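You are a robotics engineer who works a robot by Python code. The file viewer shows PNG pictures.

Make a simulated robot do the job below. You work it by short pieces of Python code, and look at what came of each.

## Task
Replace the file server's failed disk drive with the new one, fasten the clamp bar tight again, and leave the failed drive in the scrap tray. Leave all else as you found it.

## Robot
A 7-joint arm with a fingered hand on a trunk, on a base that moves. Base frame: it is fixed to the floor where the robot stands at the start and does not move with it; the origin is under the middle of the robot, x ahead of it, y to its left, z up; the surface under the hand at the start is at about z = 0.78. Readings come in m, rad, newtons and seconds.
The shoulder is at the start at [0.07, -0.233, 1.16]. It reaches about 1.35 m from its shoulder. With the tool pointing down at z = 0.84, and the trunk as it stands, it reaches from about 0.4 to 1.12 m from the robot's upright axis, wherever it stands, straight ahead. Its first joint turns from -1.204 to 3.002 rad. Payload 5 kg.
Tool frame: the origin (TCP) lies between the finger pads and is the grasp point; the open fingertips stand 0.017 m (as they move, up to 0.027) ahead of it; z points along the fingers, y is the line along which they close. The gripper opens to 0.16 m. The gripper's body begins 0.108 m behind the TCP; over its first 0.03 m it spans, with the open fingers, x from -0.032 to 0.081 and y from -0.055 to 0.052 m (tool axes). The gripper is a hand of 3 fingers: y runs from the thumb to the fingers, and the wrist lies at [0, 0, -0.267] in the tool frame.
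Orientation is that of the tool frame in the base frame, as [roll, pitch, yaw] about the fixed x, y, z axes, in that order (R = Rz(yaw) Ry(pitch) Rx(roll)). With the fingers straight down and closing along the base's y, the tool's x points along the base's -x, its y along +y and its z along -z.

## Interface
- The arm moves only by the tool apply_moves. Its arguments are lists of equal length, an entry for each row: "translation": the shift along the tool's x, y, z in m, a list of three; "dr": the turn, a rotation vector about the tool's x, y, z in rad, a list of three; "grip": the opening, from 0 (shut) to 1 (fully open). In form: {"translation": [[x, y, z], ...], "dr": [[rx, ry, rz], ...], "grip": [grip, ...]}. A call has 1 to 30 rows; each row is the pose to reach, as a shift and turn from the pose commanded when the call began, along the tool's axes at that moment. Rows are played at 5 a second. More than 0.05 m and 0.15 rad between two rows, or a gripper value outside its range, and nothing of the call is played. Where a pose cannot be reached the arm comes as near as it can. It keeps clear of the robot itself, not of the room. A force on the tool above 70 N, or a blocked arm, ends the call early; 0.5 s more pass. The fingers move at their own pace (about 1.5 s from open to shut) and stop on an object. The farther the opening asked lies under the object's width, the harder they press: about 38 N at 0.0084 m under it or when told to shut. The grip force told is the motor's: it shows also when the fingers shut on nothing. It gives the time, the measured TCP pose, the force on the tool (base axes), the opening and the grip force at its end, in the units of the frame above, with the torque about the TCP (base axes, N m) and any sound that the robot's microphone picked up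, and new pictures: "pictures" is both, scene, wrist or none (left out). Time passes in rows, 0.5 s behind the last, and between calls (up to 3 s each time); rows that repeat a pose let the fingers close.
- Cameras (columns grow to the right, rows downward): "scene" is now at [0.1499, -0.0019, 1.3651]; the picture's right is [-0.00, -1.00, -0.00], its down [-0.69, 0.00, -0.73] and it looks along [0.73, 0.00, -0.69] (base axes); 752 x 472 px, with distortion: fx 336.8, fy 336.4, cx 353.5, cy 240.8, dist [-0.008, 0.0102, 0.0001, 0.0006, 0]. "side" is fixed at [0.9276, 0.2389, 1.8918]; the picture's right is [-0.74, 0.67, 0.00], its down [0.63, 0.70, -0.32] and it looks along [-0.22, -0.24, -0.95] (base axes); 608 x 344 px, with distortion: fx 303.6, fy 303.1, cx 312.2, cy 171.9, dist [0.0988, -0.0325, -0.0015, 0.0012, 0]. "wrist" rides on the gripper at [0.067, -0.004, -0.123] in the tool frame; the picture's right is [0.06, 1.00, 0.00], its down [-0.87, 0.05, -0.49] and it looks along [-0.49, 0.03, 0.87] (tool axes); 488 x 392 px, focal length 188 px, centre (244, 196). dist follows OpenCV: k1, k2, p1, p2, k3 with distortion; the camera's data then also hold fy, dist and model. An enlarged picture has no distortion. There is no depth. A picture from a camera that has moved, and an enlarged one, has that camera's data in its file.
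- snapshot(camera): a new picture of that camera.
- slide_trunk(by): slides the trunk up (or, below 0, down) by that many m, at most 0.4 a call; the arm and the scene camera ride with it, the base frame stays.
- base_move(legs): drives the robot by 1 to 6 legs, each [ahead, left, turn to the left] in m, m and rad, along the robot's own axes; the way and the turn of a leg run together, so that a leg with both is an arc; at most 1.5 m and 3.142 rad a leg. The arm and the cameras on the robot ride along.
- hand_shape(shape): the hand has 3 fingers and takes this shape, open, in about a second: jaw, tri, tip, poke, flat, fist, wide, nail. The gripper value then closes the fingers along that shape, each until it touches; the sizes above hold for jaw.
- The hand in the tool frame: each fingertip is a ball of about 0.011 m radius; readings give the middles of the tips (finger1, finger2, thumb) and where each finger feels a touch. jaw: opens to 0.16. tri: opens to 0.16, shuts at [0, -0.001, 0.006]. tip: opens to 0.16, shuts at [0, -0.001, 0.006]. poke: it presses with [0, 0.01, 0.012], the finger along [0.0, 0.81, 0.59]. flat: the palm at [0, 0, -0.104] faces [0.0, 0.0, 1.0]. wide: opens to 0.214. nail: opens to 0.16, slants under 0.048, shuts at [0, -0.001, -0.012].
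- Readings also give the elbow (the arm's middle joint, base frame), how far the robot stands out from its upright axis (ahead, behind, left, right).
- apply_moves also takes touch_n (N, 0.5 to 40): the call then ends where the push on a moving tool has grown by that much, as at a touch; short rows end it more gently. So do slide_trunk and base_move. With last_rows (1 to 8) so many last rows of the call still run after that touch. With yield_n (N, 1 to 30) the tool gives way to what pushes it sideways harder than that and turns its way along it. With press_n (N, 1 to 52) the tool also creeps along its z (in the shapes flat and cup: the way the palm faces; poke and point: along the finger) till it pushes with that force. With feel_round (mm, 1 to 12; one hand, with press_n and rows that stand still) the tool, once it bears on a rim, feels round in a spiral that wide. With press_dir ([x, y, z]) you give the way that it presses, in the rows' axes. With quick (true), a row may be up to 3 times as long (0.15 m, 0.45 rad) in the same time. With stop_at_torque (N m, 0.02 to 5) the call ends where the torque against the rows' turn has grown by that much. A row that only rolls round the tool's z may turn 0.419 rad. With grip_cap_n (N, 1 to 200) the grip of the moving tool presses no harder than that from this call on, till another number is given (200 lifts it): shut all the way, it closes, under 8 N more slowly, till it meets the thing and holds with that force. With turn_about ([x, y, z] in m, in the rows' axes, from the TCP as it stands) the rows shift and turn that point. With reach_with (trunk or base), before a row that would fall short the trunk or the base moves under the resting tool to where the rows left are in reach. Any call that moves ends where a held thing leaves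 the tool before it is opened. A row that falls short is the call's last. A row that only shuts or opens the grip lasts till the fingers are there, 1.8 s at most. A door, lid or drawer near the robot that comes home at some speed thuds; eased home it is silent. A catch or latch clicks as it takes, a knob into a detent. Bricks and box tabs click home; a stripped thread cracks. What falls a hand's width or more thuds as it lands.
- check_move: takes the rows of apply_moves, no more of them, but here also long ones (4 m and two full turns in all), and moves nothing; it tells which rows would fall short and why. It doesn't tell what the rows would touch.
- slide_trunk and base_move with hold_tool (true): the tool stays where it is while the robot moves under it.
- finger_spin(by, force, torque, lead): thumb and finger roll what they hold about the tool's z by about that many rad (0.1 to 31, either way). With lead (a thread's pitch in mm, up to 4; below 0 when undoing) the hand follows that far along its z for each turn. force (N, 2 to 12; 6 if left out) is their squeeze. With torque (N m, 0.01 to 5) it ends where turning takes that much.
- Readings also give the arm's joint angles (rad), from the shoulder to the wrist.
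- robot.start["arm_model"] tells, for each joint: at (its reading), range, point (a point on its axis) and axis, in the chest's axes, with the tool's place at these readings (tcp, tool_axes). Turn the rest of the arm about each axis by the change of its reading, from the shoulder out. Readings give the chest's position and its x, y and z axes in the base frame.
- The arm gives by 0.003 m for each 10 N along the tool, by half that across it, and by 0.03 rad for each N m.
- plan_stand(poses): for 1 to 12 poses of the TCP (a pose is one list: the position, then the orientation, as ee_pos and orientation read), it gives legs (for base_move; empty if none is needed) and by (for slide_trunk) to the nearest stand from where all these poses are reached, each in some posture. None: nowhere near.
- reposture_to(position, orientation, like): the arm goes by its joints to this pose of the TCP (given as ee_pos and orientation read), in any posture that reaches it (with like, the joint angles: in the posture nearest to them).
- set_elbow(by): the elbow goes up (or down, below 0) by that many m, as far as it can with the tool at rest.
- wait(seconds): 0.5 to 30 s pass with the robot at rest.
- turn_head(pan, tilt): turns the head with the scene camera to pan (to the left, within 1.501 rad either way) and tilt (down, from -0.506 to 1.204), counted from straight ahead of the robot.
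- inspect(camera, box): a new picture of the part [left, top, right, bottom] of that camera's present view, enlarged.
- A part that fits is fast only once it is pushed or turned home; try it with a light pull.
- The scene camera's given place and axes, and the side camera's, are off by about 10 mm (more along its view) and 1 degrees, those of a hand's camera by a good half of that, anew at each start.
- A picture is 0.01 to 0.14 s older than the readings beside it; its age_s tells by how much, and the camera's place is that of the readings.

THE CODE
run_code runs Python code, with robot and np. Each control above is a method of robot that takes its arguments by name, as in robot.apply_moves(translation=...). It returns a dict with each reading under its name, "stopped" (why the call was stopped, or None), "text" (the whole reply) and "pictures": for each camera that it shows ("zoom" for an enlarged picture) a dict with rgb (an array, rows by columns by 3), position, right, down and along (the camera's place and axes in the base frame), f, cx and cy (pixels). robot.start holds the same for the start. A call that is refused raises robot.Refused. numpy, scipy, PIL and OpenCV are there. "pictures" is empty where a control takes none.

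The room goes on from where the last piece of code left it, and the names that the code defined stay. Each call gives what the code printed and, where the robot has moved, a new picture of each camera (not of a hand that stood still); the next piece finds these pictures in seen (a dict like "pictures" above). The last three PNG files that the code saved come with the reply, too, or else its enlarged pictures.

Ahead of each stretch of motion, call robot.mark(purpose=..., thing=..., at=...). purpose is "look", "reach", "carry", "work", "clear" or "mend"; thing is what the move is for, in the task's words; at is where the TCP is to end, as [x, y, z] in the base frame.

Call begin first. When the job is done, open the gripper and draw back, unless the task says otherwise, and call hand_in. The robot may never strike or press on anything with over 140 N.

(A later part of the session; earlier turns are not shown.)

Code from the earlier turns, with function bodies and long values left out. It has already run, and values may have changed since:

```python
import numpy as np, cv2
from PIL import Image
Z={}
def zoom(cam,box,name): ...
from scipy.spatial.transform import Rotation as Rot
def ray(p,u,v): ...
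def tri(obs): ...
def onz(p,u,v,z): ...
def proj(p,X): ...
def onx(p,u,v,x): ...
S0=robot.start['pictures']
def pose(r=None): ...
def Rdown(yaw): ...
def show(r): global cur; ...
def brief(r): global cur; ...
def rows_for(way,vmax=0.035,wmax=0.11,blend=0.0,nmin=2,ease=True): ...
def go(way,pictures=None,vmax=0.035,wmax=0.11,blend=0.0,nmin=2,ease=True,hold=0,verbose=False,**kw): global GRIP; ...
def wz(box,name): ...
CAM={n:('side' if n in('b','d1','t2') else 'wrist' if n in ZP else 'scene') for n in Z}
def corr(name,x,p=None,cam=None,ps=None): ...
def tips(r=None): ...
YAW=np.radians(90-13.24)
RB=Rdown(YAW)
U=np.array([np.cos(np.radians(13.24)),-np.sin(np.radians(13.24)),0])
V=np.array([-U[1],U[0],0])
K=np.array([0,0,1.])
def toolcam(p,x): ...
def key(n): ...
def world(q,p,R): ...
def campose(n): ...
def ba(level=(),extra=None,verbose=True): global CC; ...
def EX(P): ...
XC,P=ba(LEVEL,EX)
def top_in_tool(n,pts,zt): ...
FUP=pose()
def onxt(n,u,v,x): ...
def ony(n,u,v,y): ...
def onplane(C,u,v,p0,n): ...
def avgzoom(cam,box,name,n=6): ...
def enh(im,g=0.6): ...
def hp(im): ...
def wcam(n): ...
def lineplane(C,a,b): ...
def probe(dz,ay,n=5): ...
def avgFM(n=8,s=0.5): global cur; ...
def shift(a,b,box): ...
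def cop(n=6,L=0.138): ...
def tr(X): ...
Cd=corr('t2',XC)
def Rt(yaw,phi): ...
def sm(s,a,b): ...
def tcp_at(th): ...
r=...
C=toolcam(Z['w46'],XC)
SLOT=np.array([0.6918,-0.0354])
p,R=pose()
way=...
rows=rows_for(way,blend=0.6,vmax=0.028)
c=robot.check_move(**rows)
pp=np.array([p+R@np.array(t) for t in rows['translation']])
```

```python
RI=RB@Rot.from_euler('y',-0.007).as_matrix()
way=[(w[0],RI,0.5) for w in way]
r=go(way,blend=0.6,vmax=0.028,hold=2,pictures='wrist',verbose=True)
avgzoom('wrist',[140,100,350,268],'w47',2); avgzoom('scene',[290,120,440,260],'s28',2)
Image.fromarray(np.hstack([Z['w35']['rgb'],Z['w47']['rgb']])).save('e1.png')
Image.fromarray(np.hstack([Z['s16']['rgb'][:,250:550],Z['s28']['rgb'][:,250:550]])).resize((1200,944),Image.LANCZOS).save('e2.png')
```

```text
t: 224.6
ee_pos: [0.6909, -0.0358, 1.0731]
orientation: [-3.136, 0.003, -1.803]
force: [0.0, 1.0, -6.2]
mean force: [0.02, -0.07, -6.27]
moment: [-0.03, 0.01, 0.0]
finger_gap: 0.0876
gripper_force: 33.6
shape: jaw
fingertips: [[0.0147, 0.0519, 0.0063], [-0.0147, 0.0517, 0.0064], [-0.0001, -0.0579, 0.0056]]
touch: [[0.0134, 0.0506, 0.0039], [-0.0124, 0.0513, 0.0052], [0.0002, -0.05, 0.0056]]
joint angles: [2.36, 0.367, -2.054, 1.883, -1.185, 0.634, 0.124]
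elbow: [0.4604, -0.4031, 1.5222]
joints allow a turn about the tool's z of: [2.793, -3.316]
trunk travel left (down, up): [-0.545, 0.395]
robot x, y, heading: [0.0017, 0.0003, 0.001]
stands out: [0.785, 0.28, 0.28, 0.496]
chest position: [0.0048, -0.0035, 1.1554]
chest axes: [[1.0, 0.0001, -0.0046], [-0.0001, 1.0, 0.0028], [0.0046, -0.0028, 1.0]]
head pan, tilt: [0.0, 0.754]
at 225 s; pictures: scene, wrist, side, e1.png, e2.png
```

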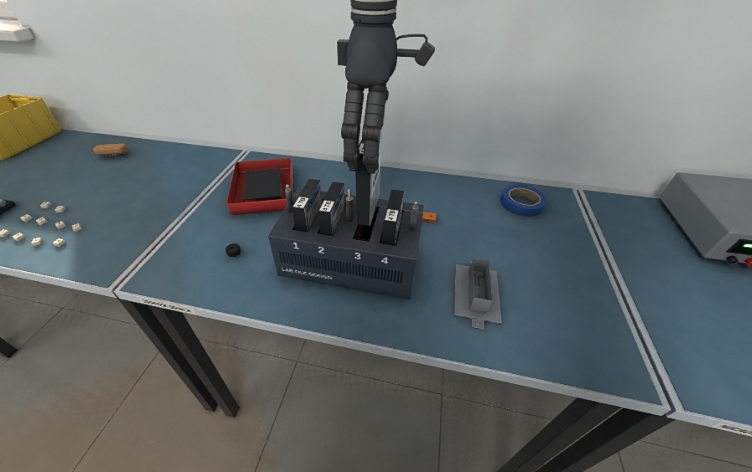

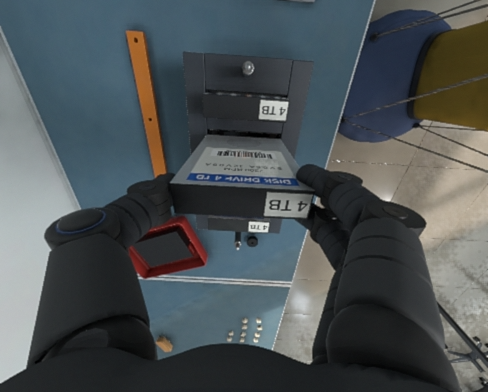

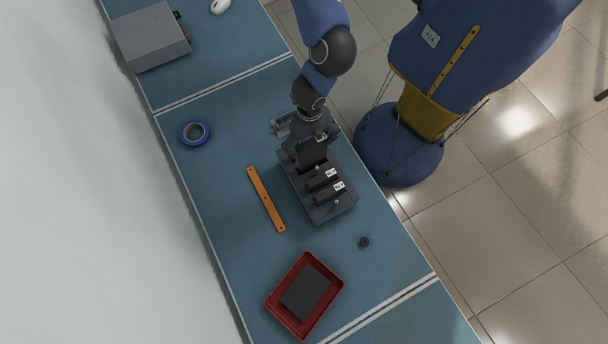

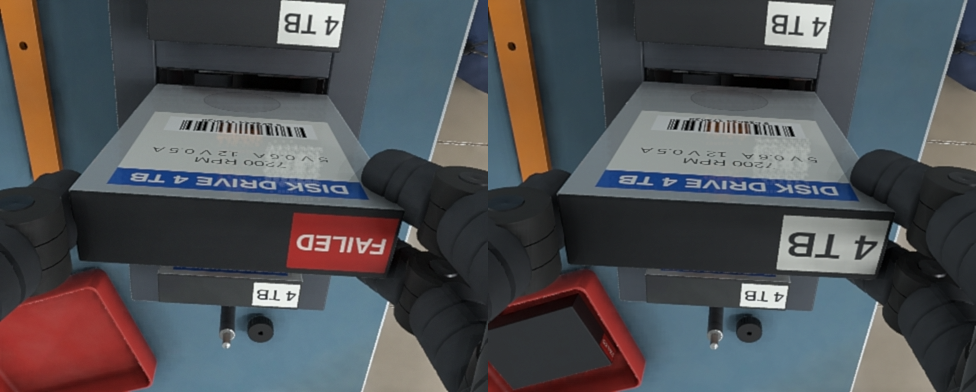

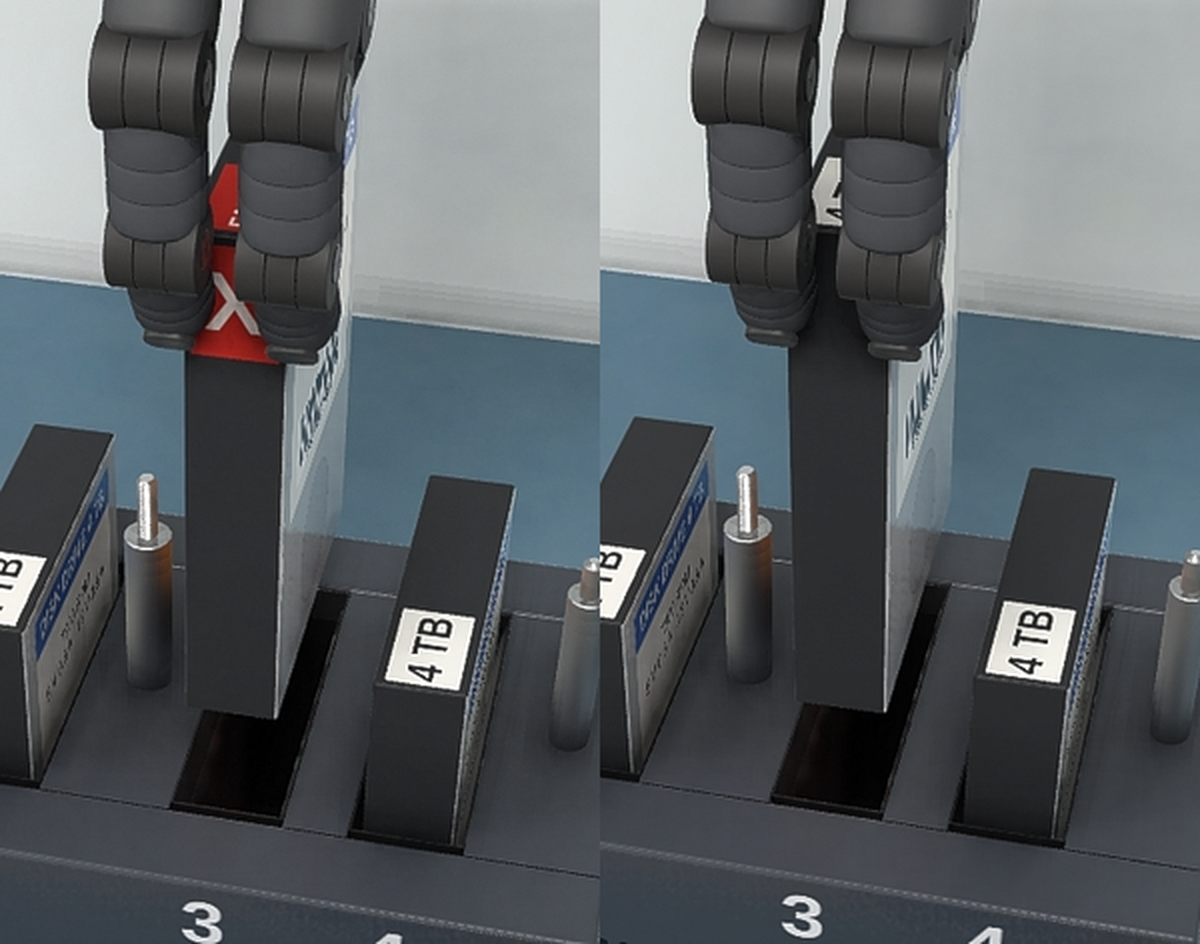

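```python
avgzoom('wrist',[195,115,295,155],'w48',4); Image.fromarray(enh(Z['w48']['avg'],0.5)).resize((976,784),Image.LANCZOS).save('e1.png')
avgzoom('scene',[335,195,400,250],'s29',4); Image.fromarray(enh(Z['s29']['avg'],0.5)).save('e2.png')
```

```text
at 225 s; pictures: e1.png, e2.png
```

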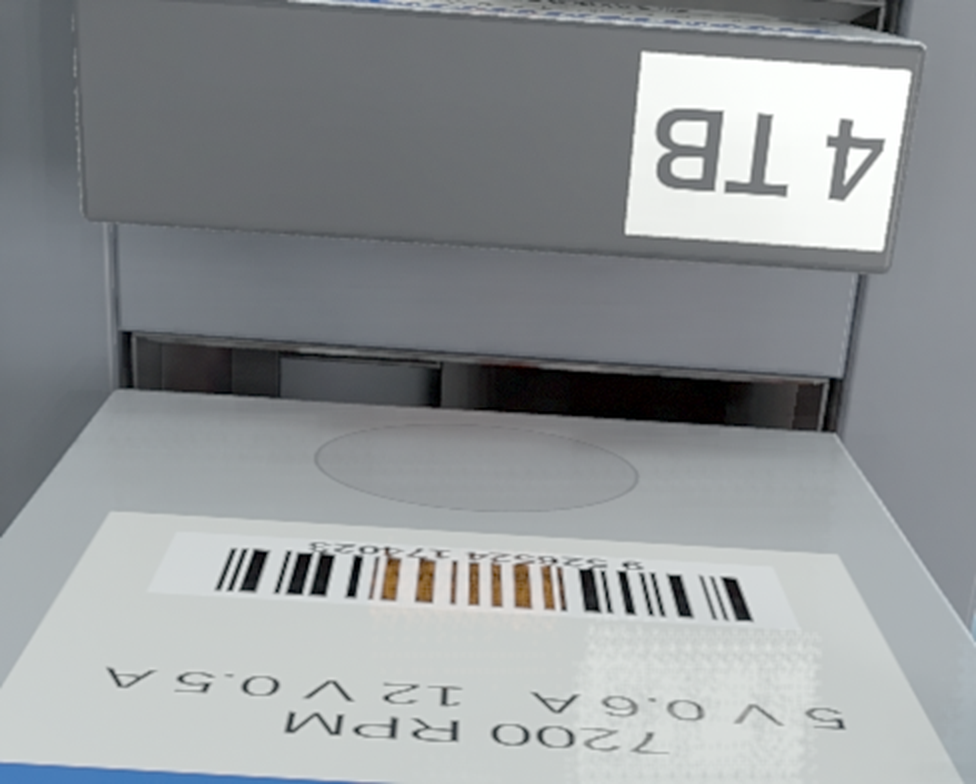

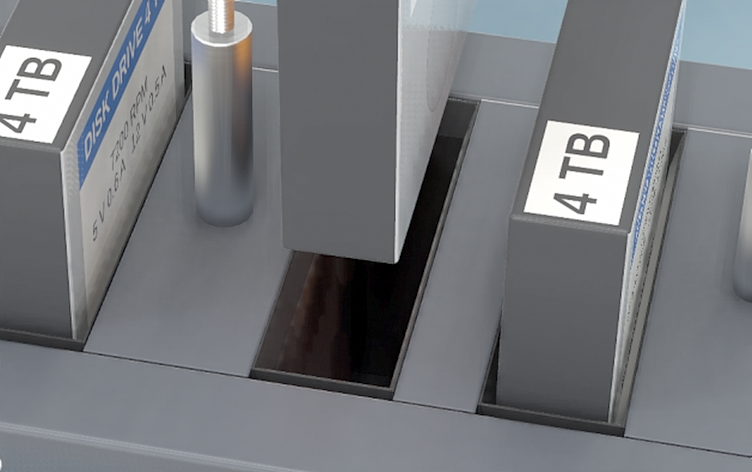

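```python
def uv(X): return np.array([(X-[0.7,0,0])@U,(X-[0.7,0,0])@V,X[2]])
p,R=pose(); zb=p[2]-0.1335
Cw=wcam('w48'); Cs=corr('s29',XC)
def h(a): return (a[0]/2-0.25,a[1]/2-0.25)
print('wrist mouth right edge',[uv(onz(Cw,*h(a),0.9037)) for a in[(119,330),(843,378)]])
print('wrist drive lower right',[uv(onz(Cw,*h(a),zb)) for a in[(114,390),(838,433)]])
print('wrist d4 top left edge',[uv(onz(Cw,*h(a),0.9577)) for a in[(83,220),(891,274)]])
print('scene mouth',[uv(onz(Cs,*a,0.9037)) for a in[(249,377),(393,400),(480,100)]])
print('scene drive front',[uv(onz(Cs,*a,zb)) for a in[(283,247),(399,264)]])
print('scene d4 mouth',[uv(onz(Cs,*a,0.9037)) for a in[(476,413),(624,436)]],'d4 at mouth',[uv(onz(Cs,*a,0.9037)) for a in[(496,402),(613,421)]])
print('old drive',[uv(P[k]) for k in('failFL','failFR','failBL','failBR')],'tcp',uv(p))
```

```text
wrist mouth right edge [array([ 0.0567, -0.0533,  0.9037]), array([-0.0566, -0.0532,  0.9037])]
wrist drive lower right [array([ 0.0508, -0.0519,  0.9396]), array([-0.0504, -0.0524,  0.9396])]
wrist d4 top left edge [array([ 0.0503, -0.0761,  0.9577]), array([-0.0505, -0.076 ,  0.9577])]
scene mouth [array([-0.0555, -0.0192,  0.9037]), array([-0.0557, -0.0524,  0.9037]), array([ 0.0574, -0.0522,  0.9037])]
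scene drive front [array([-0.0509, -0.026 ,  0.9396]), array([-0.0509, -0.0518,  0.9396])]
scene d4 mouth [array([-0.0557, -0.0712,  0.9037]), array([-0.0557, -0.1044,  0.9037])] d4 at mouth [array([-0.0512, -0.075 ,  0.9037]), array([-0.0515, -0.1013,  0.9037])]
old drive [array([-0.0504, -0.0236,  0.9578]), array([-0.0504, -0.0487,  0.9577]), array([ 0.05  , -0.0236,  0.9576]), array([ 0.0498, -0.0487,  0.9577])] tcp [-0.0007 -0.0369  1.0731]
at 225 s; pictures: none, as the robot has not moved
```

```python
def edge_x(im,v,u0,w=6,n=3):
    g=cv2.cvtColor(im,cv2.COLOR_RGB2GRAY).astype(float)[v-n:v+n+1].mean(0); d=np.abs(np.diff(g[u0-w:u0+w+1])); i=d.argmax(); lo,hi=max(0,i-2),i+3
    return u0-w+0.5+(d[lo:hi]@np.arange(len(d))[lo:hi])/d[lo:hi].sum()
for n,us in (('s16',(343,343,344)),('s28',(345,346,347))):
    Cs=corr(n,XC); out=[]
    for v,u0 in zip((200,240,345),us):
        u=edge_x(Z[n]['rgb'],v,u0); X=onplane(Cs,u,v,np.array([0.7,0,0])-0.0508*U,U); out.append(uv(X))
    print(n,np.array(out))
print(pose()[1][:,2]@V,pose()[1][:,2]@U,FUP[1][:,2]@V,FUP[1][:,2]@U,uv(FUP[0]))
```

```text
s16 [[-0.0508 -0.0228  1.039 ]
 [-0.0508 -0.0228  1.015 ]
 [-0.0508 -0.0227  0.945 ]]
s28 [[-0.0508 -0.0238  1.0365]
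 [-0.0508 -0.0244  1.0127]
 [-0.0508 -0.0255  0.9429]]
0.002993671322911976 0.0055959870971335635 0.0010004319633813887 -0.0035925237551017817 [ 0.0007 -0.0368  1.074 ]
at 225 s; pictures: none, as the robot has not moved
```

```python
p,R=pose()
Rn=Rot.from_rotvec(0.005*V).as_matrix()@R@Rot.from_euler('y',-0.018).as_matrix(); print(Rn[:,2]@V,Rn[:,2]@U)
r=go([(p+0.0005*V+0.001*U-0.026*K,Rn,0.5)],vmax=0.008,hold=1,pictures='wrist')
avgzoom('wrist',[195,115,295,155],'w49',3); Image.fromarray(enh(Z['w49']['avg'],0.5)).resize((976,784),Image.LANCZOS).save('e1.png')
avgzoom('scene',[335,195,400,250],'s30',3); Image.fromarray(enh(Z['s30']['avg'],0.5)).save('e2.png')
avgzoom('scene',[290,120,440,260],'s31',2)
Cs=corr('s31',XC)
print(np.array([uv(onplane(Cs,edge_x(Z['s31']['rgb'],v,345),v,np.array([0.7,0,0])-0.0508*U,U)) for v in (240,270,300,340,372)]))
```

```text
0.020992122050520264 0.0006164081085436904
t 226.0 pos [0.6925, -0.0343, 1.0468] ori [3.139, 0.02, -1.801] F [-1.2, 1.2, -7.1] M [0.05, 0.01, 0.0] gap 0.0876 gf 34.3 stop None
[[-0.0508 -0.0224  1.0123]
 [-0.0508 -0.0224  0.9934]
 [-0.0508 -0.0224  0.9736]
 [-0.0508 -0.0227  0.9459]
 [-0.0508 -0.0226  0.9223]]
at 226 s; pictures: scene, wrist, side, e1.png, e2.png
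```

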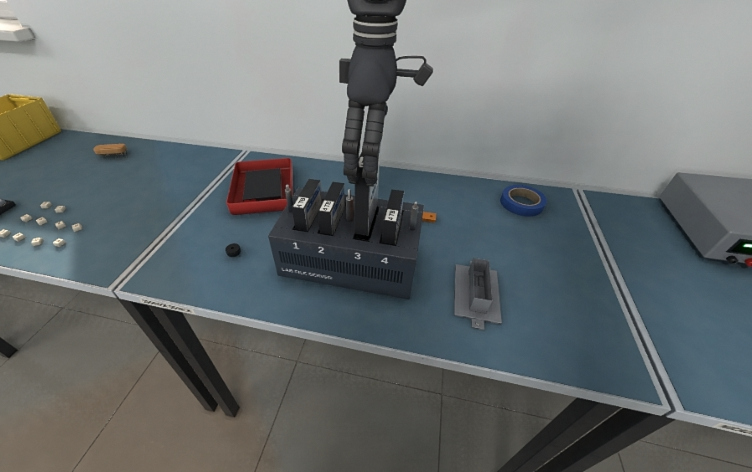

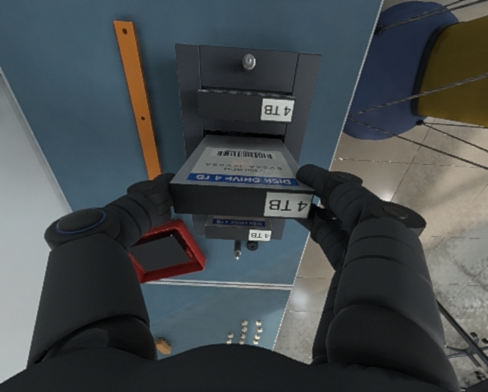

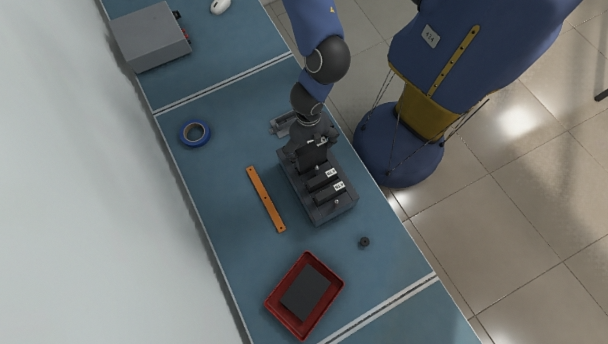

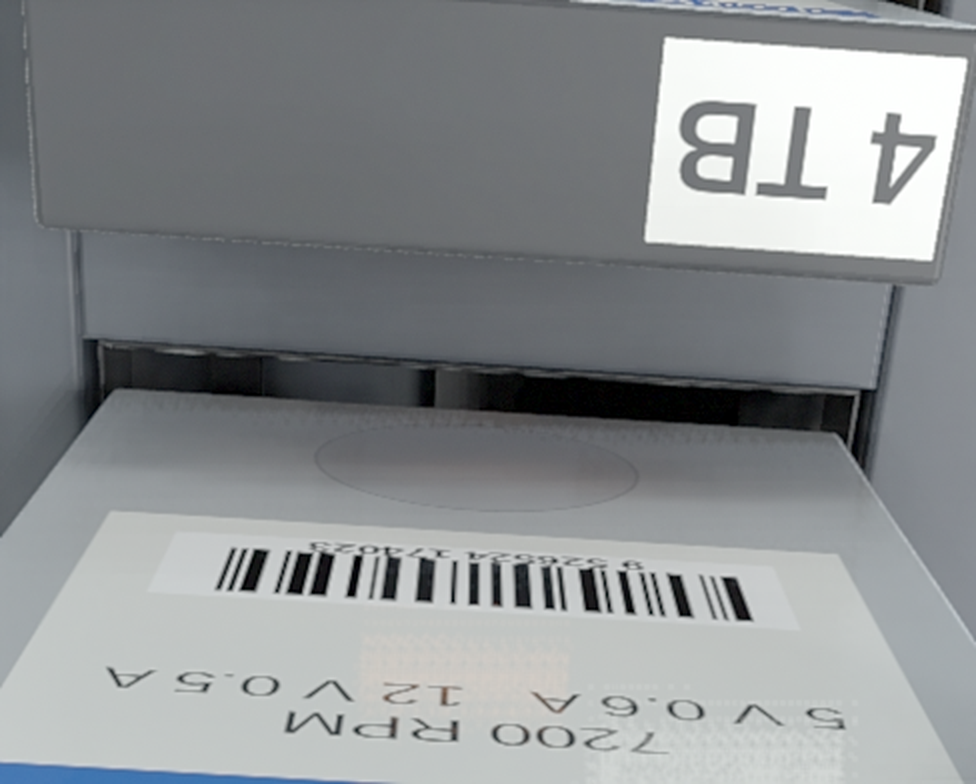

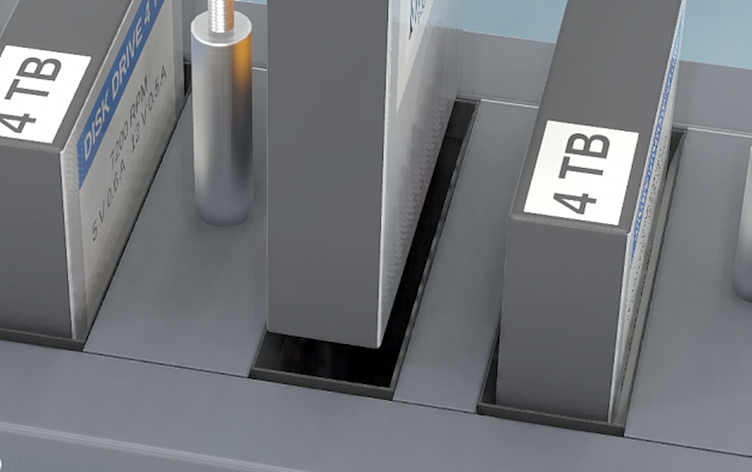

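```python
p,R=pose()
r=go([([p[0],p[1],0.944],R,0.5)],vmax=0.005,ease=False,touch_n=9,pictures='wrist',verbose=True)
wz([140,120,350,288],'w50'); zoom('scene',[300,180,425,258],'s32')
```

```text
t: 230.5
ee_pos: [0.6933, -0.0347, 0.9447]
orientation: [3.139, 0.02, -1.801]
force: [-1.0, -0.1, -3.8]
moment: [-0.03, 0.11, -0.02]
finger_gap: 0.0875
gripper_force: 33.9
shape: jaw
fingertips: [[0.0147, 0.0519, 0.0063], [-0.0147, 0.0517, 0.0064], [-0.0001, -0.0579, 0.0056]]
touch: [[0.0128, 0.0511, 0.0036], [-0.0127, 0.051, 0.0048], [0.0002, -0.0496, 0.0051]]
joint angles: [2.204, 0.379, -2.096, 1.951, -1.087, 0.442, 0.192]
elbow: [0.5122, -0.4097, 1.4573]
joints allow a turn about the tool's z of: [2.793, -3.316]
trunk travel left (down, up): [-0.545, 0.395]
robot x, y, heading: [0.0017, 0.0003, 0.001]
stands out: [0.787, 0.28, 0.28, 0.504]
chest position: [0.0065, -0.0029, 1.1544]
chest axes: [[1.0, 0.0, -0.0049], [0.0, 1.0, 0.0027], [0.0049, -0.0027, 1.0]]
head pan, tilt: [0.0, 0.754]
w50 436.5 241.7 177.4 (392, 488, 3)
s32 2025.5 321.6 367.1 (472, 752, 3)
at 231 s; pictures: scene, wrist, side, w50.png, s32.png
```

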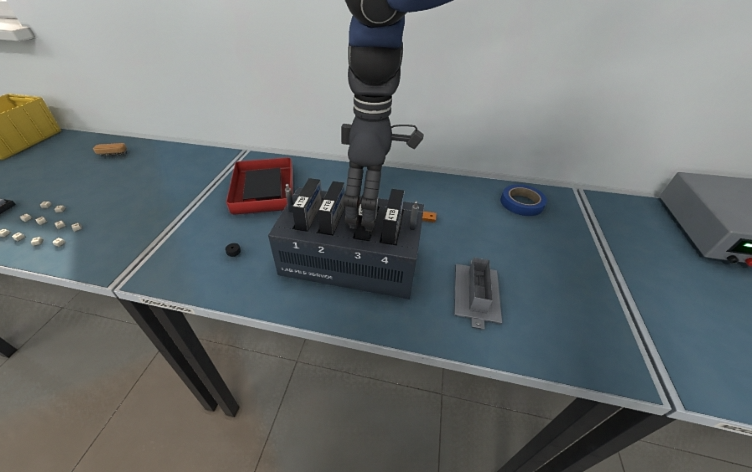

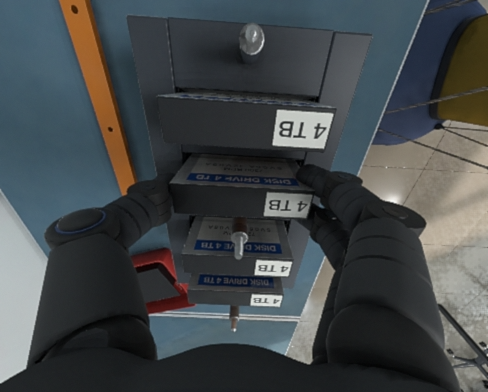

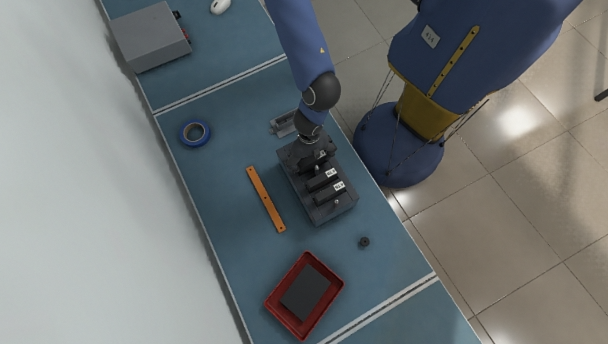

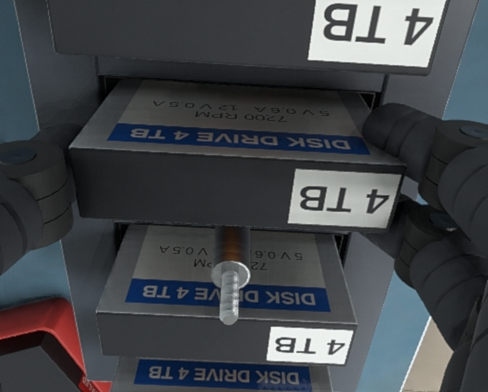

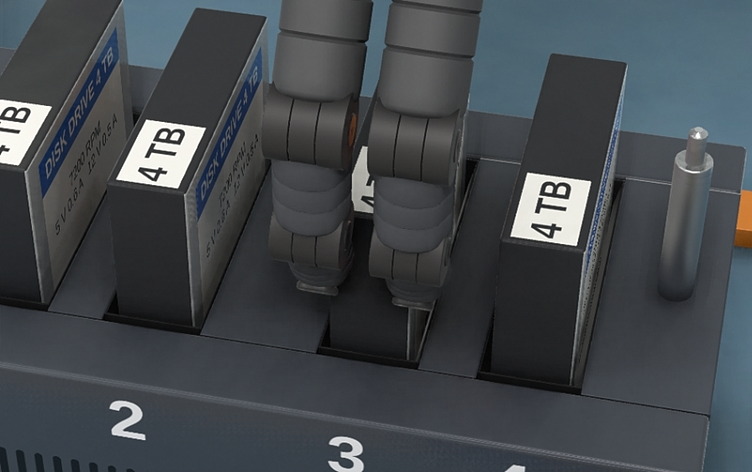

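```python
robot.mark(purpose='work',thing='new disk drive',at=[0.692,-0.035,0.943])
p,R=pose()
r=go([(p-0.016*K,R,0.5)],vmax=0.0012,ease=False,touch_n=30,pictures='wrist',verbose=True)
wz([140,120,350,288],'w51'); zoom('scene',[300,180,425,258],'s33')
```

```text
t: 233.4
ee_pos: [0.6931, -0.0337, 0.9439]
orientation: [3.13, 0.026, -1.803]
force: [-0.9, -2.2, -1.7]
moment: [0.06, 0.07, 0.02]
finger_gap: 0.0874
gripper_force: 31.4
shape: jaw
fingertips: [[0.0147, 0.0519, 0.0063], [-0.0149, 0.0526, 0.0063], [-0.0001, -0.0579, 0.0056]]
touch: [[0.013, 0.0507, 0.0028], [-0.0136, 0.0508, 0.0056], [0.0, -0.05, 0.0053]]
joint angles: [2.197, 0.384, -2.089, 1.946, -1.089, 0.445, 0.185]
elbow: [0.5132, -0.4109, 1.451]
joints allow a turn about the tool's z of: [2.793, -3.316]
trunk travel left (down, up): [-0.545, 0.395]
robot x, y, heading: [0.0017, 0.0003, 0.001]
stands out: [0.788, 0.28, 0.28, 0.508]
chest position: [0.006, -0.0032, 1.1541]
chest axes: [[1.0, 0.0002, -0.0044], [-0.0002, 1.0, 0.003], [0.0044, -0.003, 1.0]]
head pan, tilt: [0.0, 0.754]
heard: snap
stopped in row 12: the force on the tool changed by as much as was asked; the commanded pose now lies on the row's line, as far along as the tool got
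w51 436.5 241.7 177.4 (392, 488, 3)
s33 2025.5 321.6 367.1 (472, 752, 3)
at 233 s; pictures: scene, wrist, side, w51.png, s33.png
```

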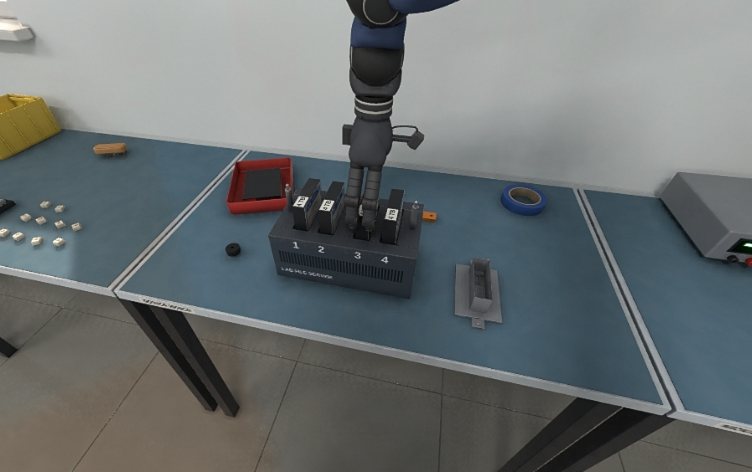

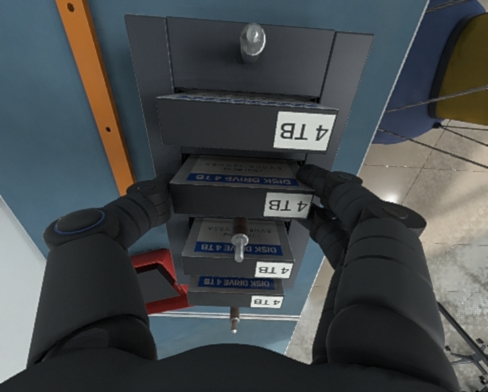

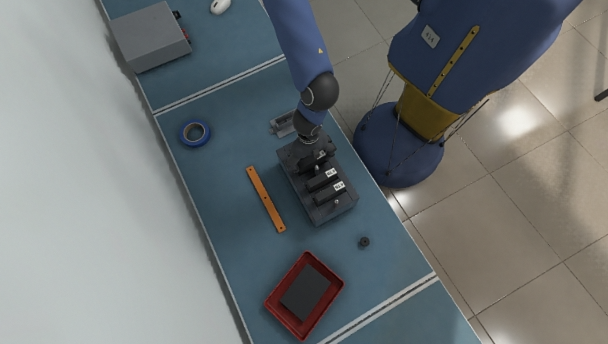

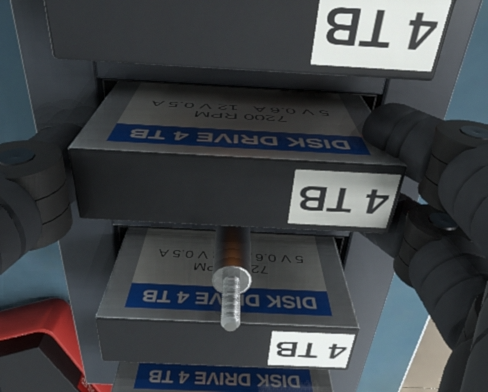

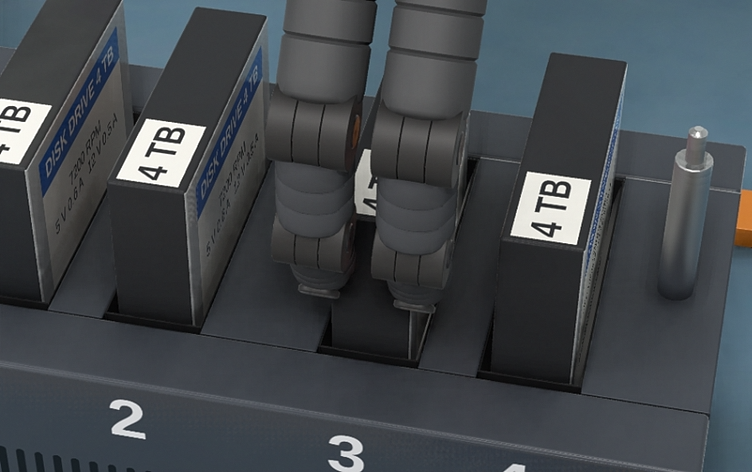

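```python
r=show(robot.apply_moves(translation=[[0,0,-0.0015],[0,0,-0.003],[0,0,-0.0042],[0,0,-0.0042],[0,0,-0.0042]],dr=[[0,0,0]]*5,grip=[0.5]*5))
zoom('scene',[300,180,425,258],'s34'); print(shift(Z['s33']['rgb'],Z['s34']['rgb'],(350,140,385,230)),shift(Z['s33']['rgb'],Z['s34']['rgb'],(500,160,600,260)))
```

```text
t: 234.5
ee_pos: [0.6929, -0.0336, 0.9441]
orientation: [3.132, 0.025, -1.804]
force: [0.4, -2.2, -12.6]
mean force: [0.31, -2.66, -12.02]
moment: [0.01, 0.02, 0.01]
finger_gap: 0.0873
gripper_force: 31.9
shape: jaw
fingertips: [[0.0147, 0.0519, 0.0063], [-0.0149, 0.0526, 0.0063], [-0.0001, -0.0579, 0.0056]]
touch: [[0.0129, 0.0508, 0.0025], [-0.0127, 0.0509, 0.0047], [0.0, -0.0501, 0.0048]]
joint angles: [2.199, 0.382, -2.089, 1.95, -1.093, 0.443, 0.188]
elbow: [0.5141, -0.4122, 1.4517]
joints allow a turn about the tool's z of: [2.793, -3.316]
trunk travel left (down, up): [-0.545, 0.395]
robot x, y, heading: [0.0017, 0.0003, 0.001]
stands out: [0.787, 0.28, 0.28, 0.507]
chest position: [0.0074, -0.0042, 1.1538]
chest axes: [[1.0, 0.0, -0.0054], [0.0, 1.0, 0.003], [0.0054, -0.003, 1.0]]
head pan, tilt: [0.0, 0.754]
s34 2025.5 321.6 367.1 (472, 752, 3)
(np.float64(-1.36), np.float64(1.15), 0.979) (np.float64(-0.95), np.float64(1.14), 0.995)
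at 235 s; pictures: scene, wrist, side, s34.png
```

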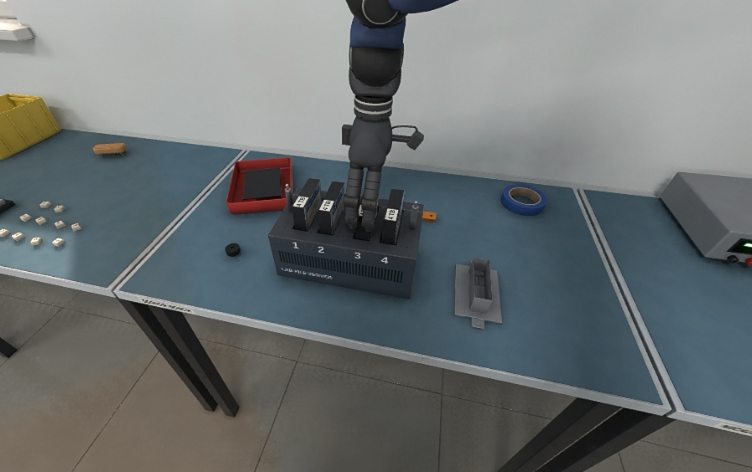

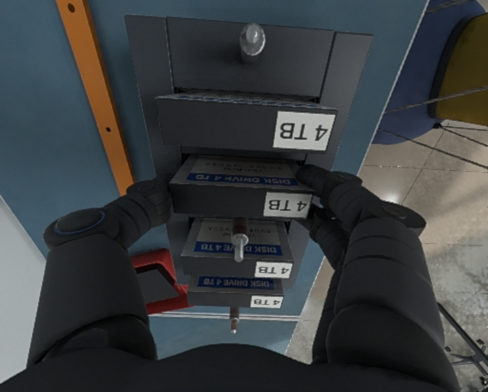

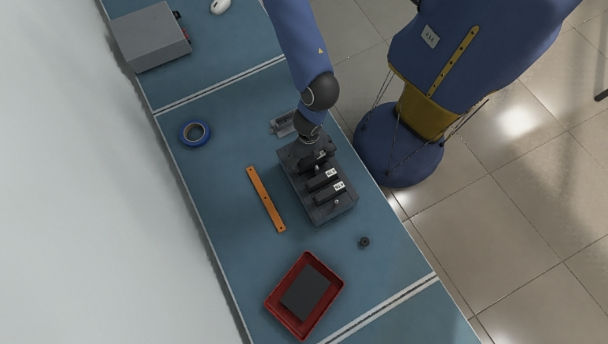

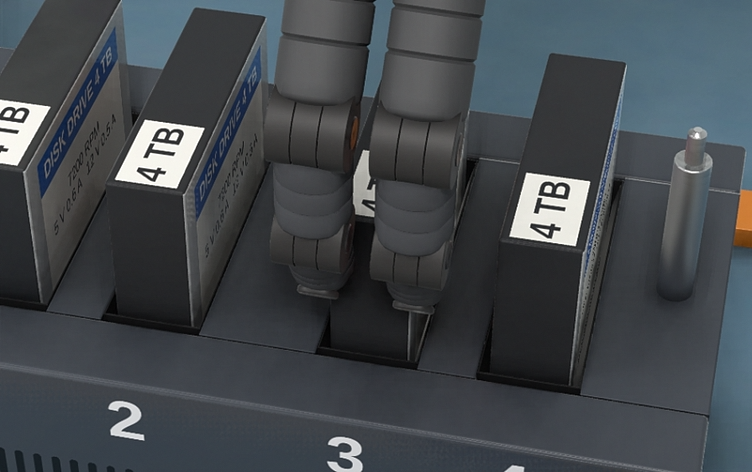

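```python
robot.mark(purpose='clear',thing='new disk drive',at=[0.693,-0.034,1.01])
r=brief(robot.apply_moves(translation=[[0,0,0.002],[0,0,0.004],[0,0,0.004],[0,0,0.004],[0,0,0.004]],dr=[[0,0,0]]*5,grip=[0.5,0.5,0.72,0.72,0.72])); GRIP=0.72
if not r['stopped']:
    r=brief(robot.hand_shape(shape='nail')); GRIP=1.0
    BL_=np.array([0.8805,-0.0864,0.79])
    robot.mark(purpose='reach',thing='clamp bar',at=[BL_[0],BL_[1],0.79])
    p,R=pose()
    way=[(np.array([p[0],p[1],1.02]),RB,0.9),([0.78,-0.06,1.03],RB,0.55),([BL_[0]-0.003,BL_[1],1.0],RB,0.3),([BL_[0],BL_[1],0.83],RB,0.27)]
    r=go(way,blend=0.8,hold=2,pictures='wrist',verbose=True)
    wz([175,100,315,212],'w52'); wz([190,190,310,286],'w53'); zoom('scene',[300,180,425,258],'s35')
```

```text
t 238.4 pos [0.6925, -0.0326, 0.9429] ori [3.138, 0.019, -1.804] F [0.3, 0.1, 0.0] M [0.03, -0.01, 0.04] gap 0.1191 gf 0.0 stop None
t 239.3 pos [0.6924, -0.0326, 0.9429] ori [3.138, 0.019, -1.804] F [-0.1, 0.0, 0.4] M [-0.02, 0.0, -0.04] gap 0.1591 gf 0.1 stop None
t: 242.9
ee_pos: [0.8812, -0.0884, 0.8299]
orientation: [-3.141, 0.003, -1.802]
force: [0.2, 0.2, -0.1]
mean force: [0.09, 0.21, -0.34]
moment: [0.02, 0.0, 0.03]
finger_gap: 0.0412
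gripper_force: 0.0
shape: nail
fingertips: [[0.0148, 0.0324, -0.0115], [-0.0151, 0.0316, -0.0115], [-0.0003, -0.034, -0.0123]]
joint angles: [1.977, 0.297, -2.213, 1.475, -1.087, 0.428, -0.18]
elbow: [0.581, -0.3686, 1.3516]
joints allow a turn about the tool's z of: [3.316, -2.967]
trunk travel left (down, up): [-0.545, 0.395]
robot x, y, heading: [0.0017, 0.0003, 0.001]
stands out: [0.974, 0.28, 0.28, 0.471]
chest position: [0.0062, -0.0034, 1.1542]
chest axes: [[1.0, 0.0, -0.0054], [0.0, 1.0, 0.0026], [0.0054, -0.0026, 1.0]]
head pan, tilt: [0.0, 0.754]
w52 654.8 240.5 335.4 (392, 488, 3)
w53 763.9 219.6 25.2 (392, 488, 3)
s35 2025.5 321.6 367.1 (472, 752, 3)
at 243 s; pictures: scene, wrist, side, w52.png, w53.png, s35.png
```

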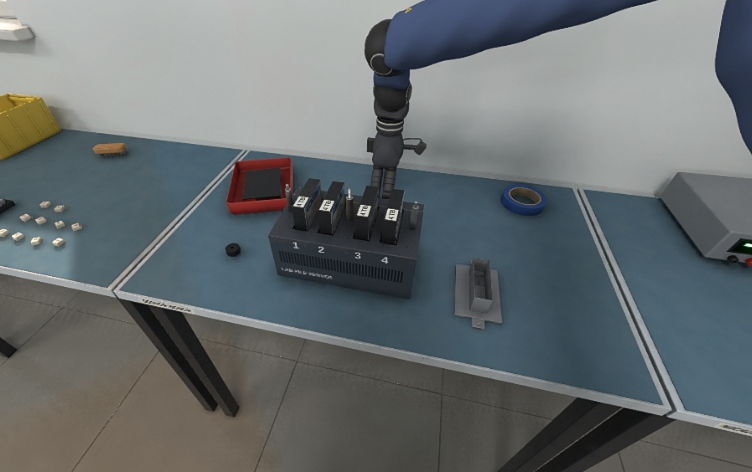

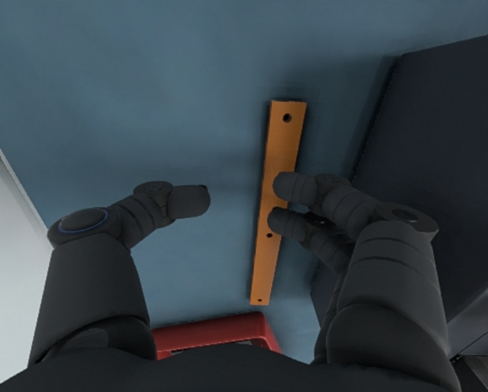

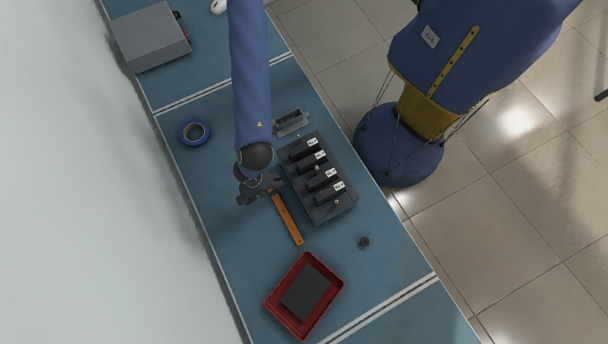

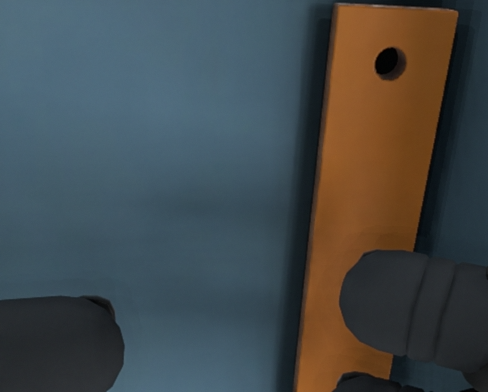

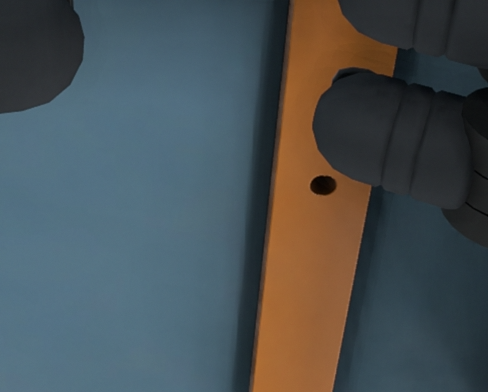

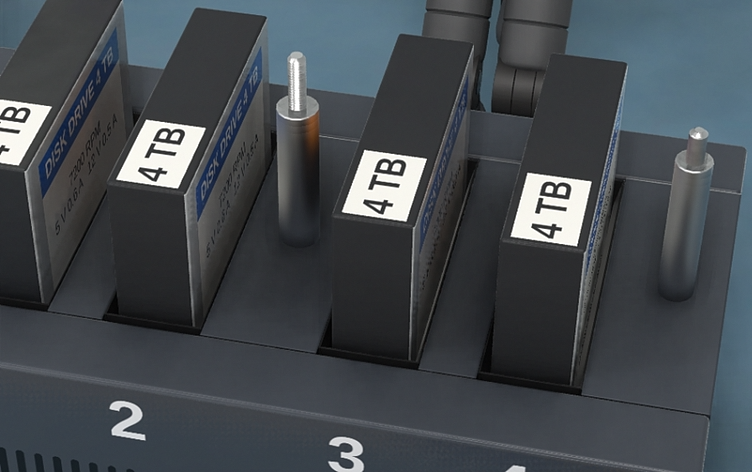

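```python
wz([220,250,310,322],'w54')
for n in('w52','w53','w54'): CAM[n]='wrist'
hr=onz(wcam('w52'),390,63,0.79); hc=onz(wcam('w53'),323,185,0.79); 
hl=onz(world(toolcam(seen['wrist'],XC),*pose()),259.5,300.5,0.79)
print(hr,hc,hl,np.linalg.norm(hr-hc),np.linalg.norm(hl-hc)); print(uv(hr),uv(hc),uv(hl))
zoom('side',[240,165,340,265],'d11')
s2=robot.snapshot(camera='side')['pictures']['side']; print(np.abs(s2['rgb'].astype(float)-seen['side']['rgb']).max())
Image.fromarray(np.abs(s2['rgb'].astype(float)-S0['side']['rgb']).clip(0,85).astype(np.uint8)*3).save('e1.png')
```

```text
w54 1018.6 130.1 -292.0 (392, 488, 3)
[ 0.8355 -0.1322  0.79  ] [ 0.8631 -0.0075  0.79  ] [0.8914 0.1189 0.79  ] 0.1276717476696633 0.12955849078406595
[ 0.1622 -0.0976  0.79  ] [0.1604 0.03   0.79  ] [0.1591 0.1596 0.79  ]
d11 1055.0 380.6 23.9 (346, 608, 3)
5.0
at 243 s; pictures: w54.png, d11.png, e1.png
```

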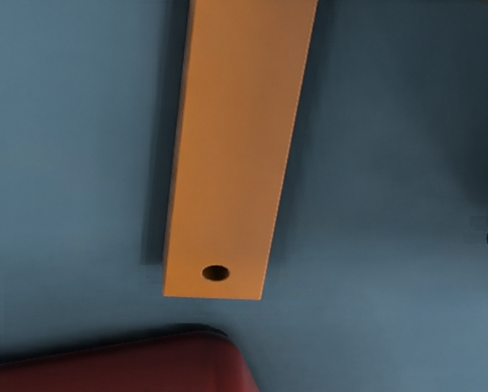

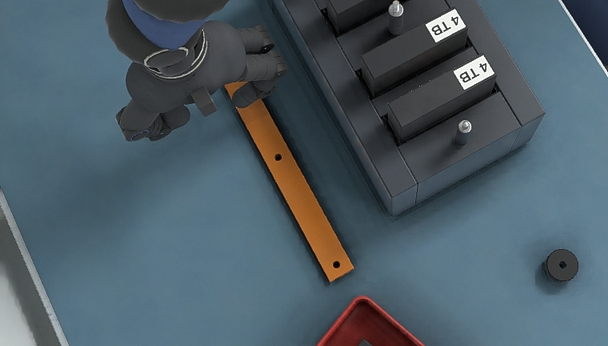

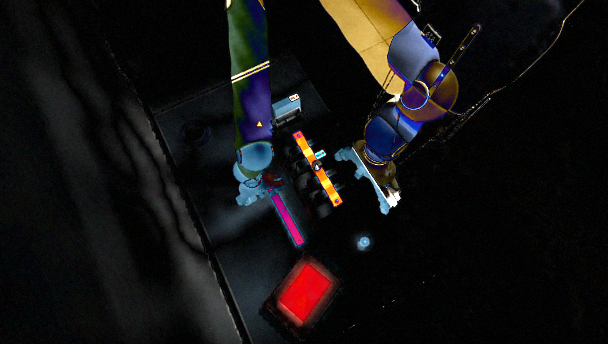

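```python
avgzoom('wrist',[330,160,450,256],'w55',2); avgzoom('wrist',[255,160,355,240],'w56',2); avgzoom('wrist',[300,30,488,260],'w57',2)
Image.fromarray(np.hstack([enh(Z['w55']['avg']),enh(Z['w56']['avg'])])).save('e1.png'); Image.fromarray(enh(Z['w57']['avg'])).resize((976,784),Image.LANCZOS).save('e2.png')
zoom('side',[230,160,320,215],'d12'); Image.fromarray(enh(Z['d12']['rgb'].astype(float))).resize((1216,692),Image.LANCZOS).save('e3.png')
print(uv(P['srvBR']),uv(pose()[0]))
```

```text
d12 1905.4 535.9 74.9 (346, 608, 3)
[ 0.0839 -0.1446  0.9037] [ 0.1966 -0.0445  0.8299]
at 243 s; pictures: e2.png, d12.png, e3.png
```

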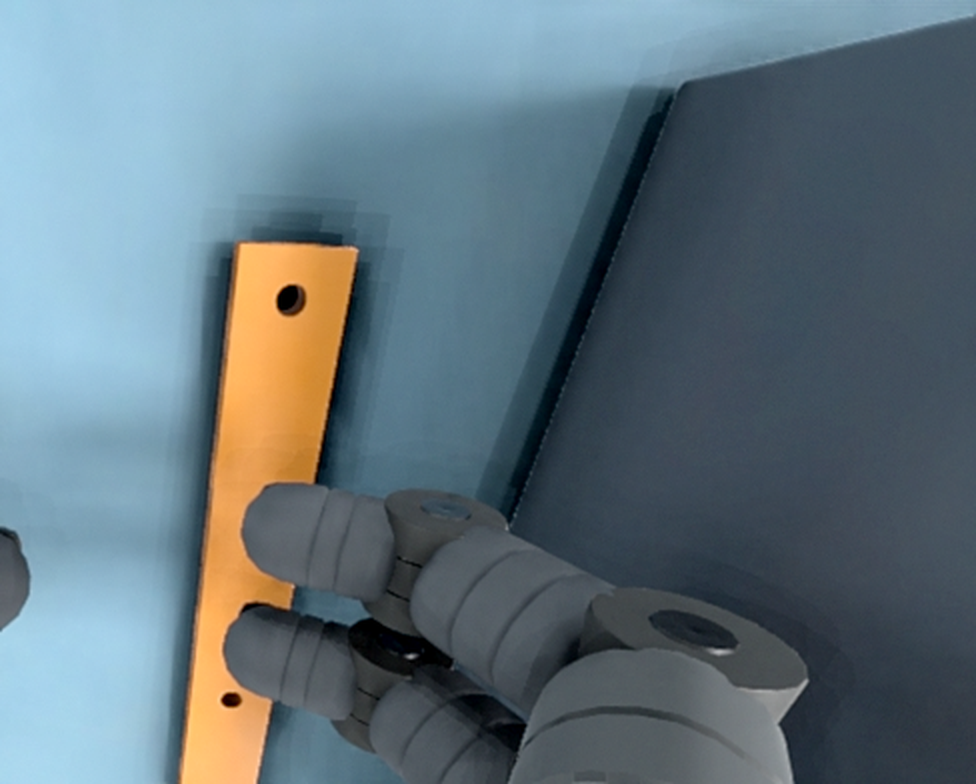

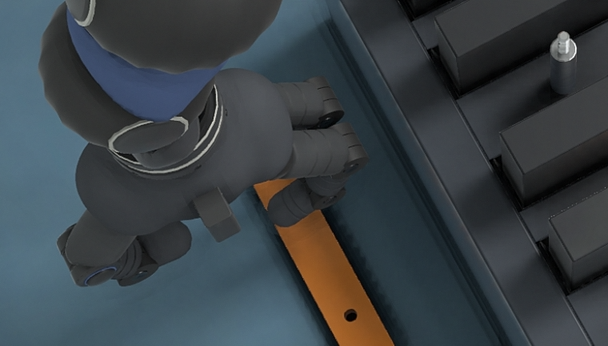

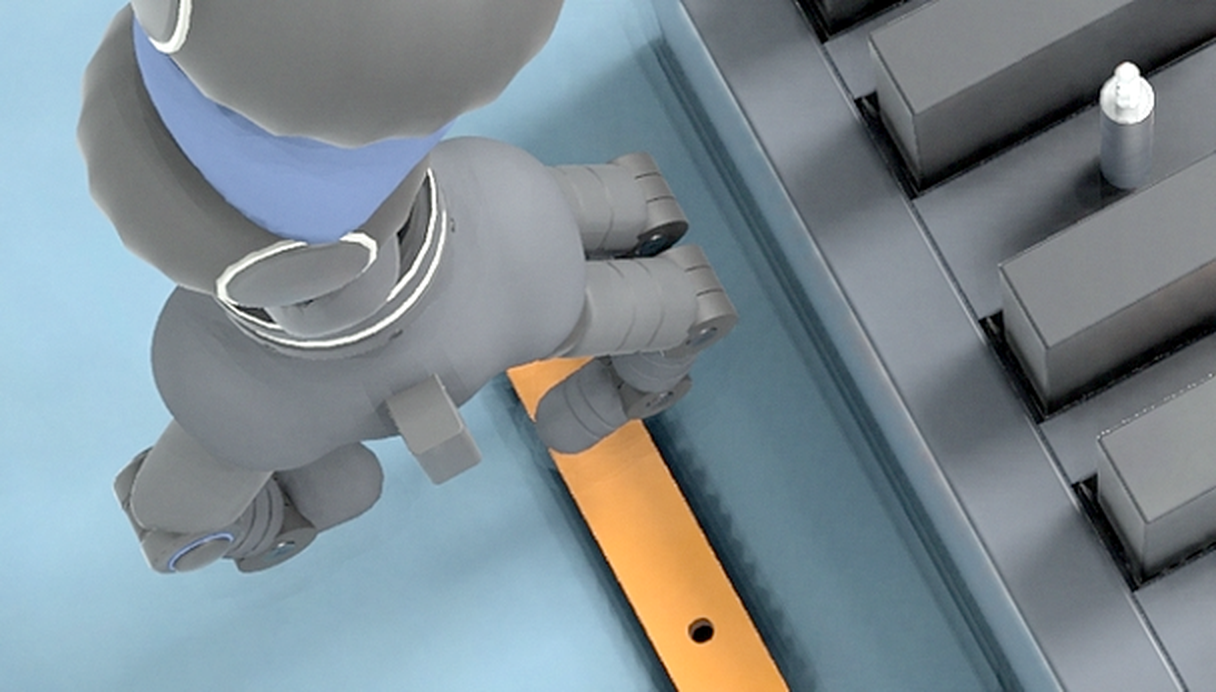

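```python
for nm,a,x in [('j2',(693,630),0.028),('j2 out',(808,680),0.0265),('j3',(446,508),0.027),('j3 out',(507,525),0.026)]: print(nm,onxt('w57',*h(a),x))
print('server base',[uv(onz(wcam('w57'),*h(a),0.782)) for a in[(682,85),(512,525)]])
Cd=corr('d12',XC); CAM['d12']='side'
print('side: knuckle',uv(onz(Cd,*h((737,315)),0.893)),uv(onz(Cd,*h((688,228)),0.893)),'server edge',uv(onz(Cd,*h((800,200)),0.9037)),uv(onz(Cd,*h((1000,530)),0.9037)),'thumb knuckle',uv(onz(Cd,*h((115,490)),0.893)))
print('hl',uv(onz(wcam('w54'),216,273,0.79)))
```

```text
j2 [ 0.028   0.0708 -0.0617]
j2 out [ 0.0265  0.08   -0.069 ]
j3 [ 0.027   0.0545 -0.0242]
j3 out [ 0.026   0.0641 -0.0278]
server base [array([ 0.0822, -0.1458,  0.782 ]), array([ 0.0827, -0.0379,  0.782 ])]
Traceback (most recent call last):
  File "code69", line 3, in <module>
    Cd=corr('d12',XC); CAM['d12']='side'
  File "code10", line 27, in corr
    p=dict(p or Z[name]); cam=cam or CAM[name]; i={'scene':0,'side':6,'wrist':12}[cam]
                                     ~~~^^^^^^
KeyError: 'd12'
at 243 s; pictures: none, as the robot has not moved
```

```python
def W(u,v,z): return np.array([0.7,0,0])+u*U+v*V+z*K
RBb=Rdown(YAW+0.011)
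robot.mark(purpose='reach',thing='clamp bar',at=W(0.17,0.03,0.783).tolist())
r=go([(W(0.174,0.030,0.804),RBb,0.292)],vmax=0.016,hold=2,pictures='wrist',verbose=True)
print(uv(pose()[0]))
avgzoom('wrist',[175,130,315,242],'w58',2); avgzoom('wrist',[300,130,488,280],'w59',2); avgzoom('side',[240,165,330,220],'d13',2)
Image.fromarray(np.hstack([enh(Z['w58']['avg']),enh(Z['w59']['avg'])])).save('e1.png');Image.fromarray(enh(Z['d13']['avg'])).resize((1216,692),Image.LANCZOS).save('e3.png')
```

```text
t: 245.0
ee_pos: [0.8752, -0.0102, 0.804]
orientation: [3.141, 0.004, -1.795]
force: [0.3, 0.2, -0.5]
mean force: [0.22, -0.07, 0.35]
moment: [0.01, -0.05, -0.01]
finger_gap: 0.047
gripper_force: 0.1
shape: nail
fingertips: [[0.0156, 0.0331, -0.0105], [-0.0156, 0.0342, -0.0104], [0.0003, -0.035, -0.0132]]
joint angles: [1.927, 0.192, -2.183, 1.428, -1.075, 0.417, -0.113]
elbow: [0.5999, -0.3107, 1.3314]
joints allow a turn about the tool's z of: [3.142, -2.967]
trunk travel left (down, up): [-0.545, 0.395]
robot x, y, heading: [0.0017, 0.0003, 0.001]
stands out: [0.97, 0.28, 0.28, 0.409]
chest position: [0.006, -0.0023, 1.1564]
chest axes: [[1.0, 0.0, -0.0055], [0.0, 1.0, 0.0022], [0.0055, -0.0022, 1.0]]
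head pan, tilt: [0.0, 0.754]
[0.1729 0.0302 0.804 ]
at 245 s; pictures: scene, wrist, side, e1.png, e3.png
```

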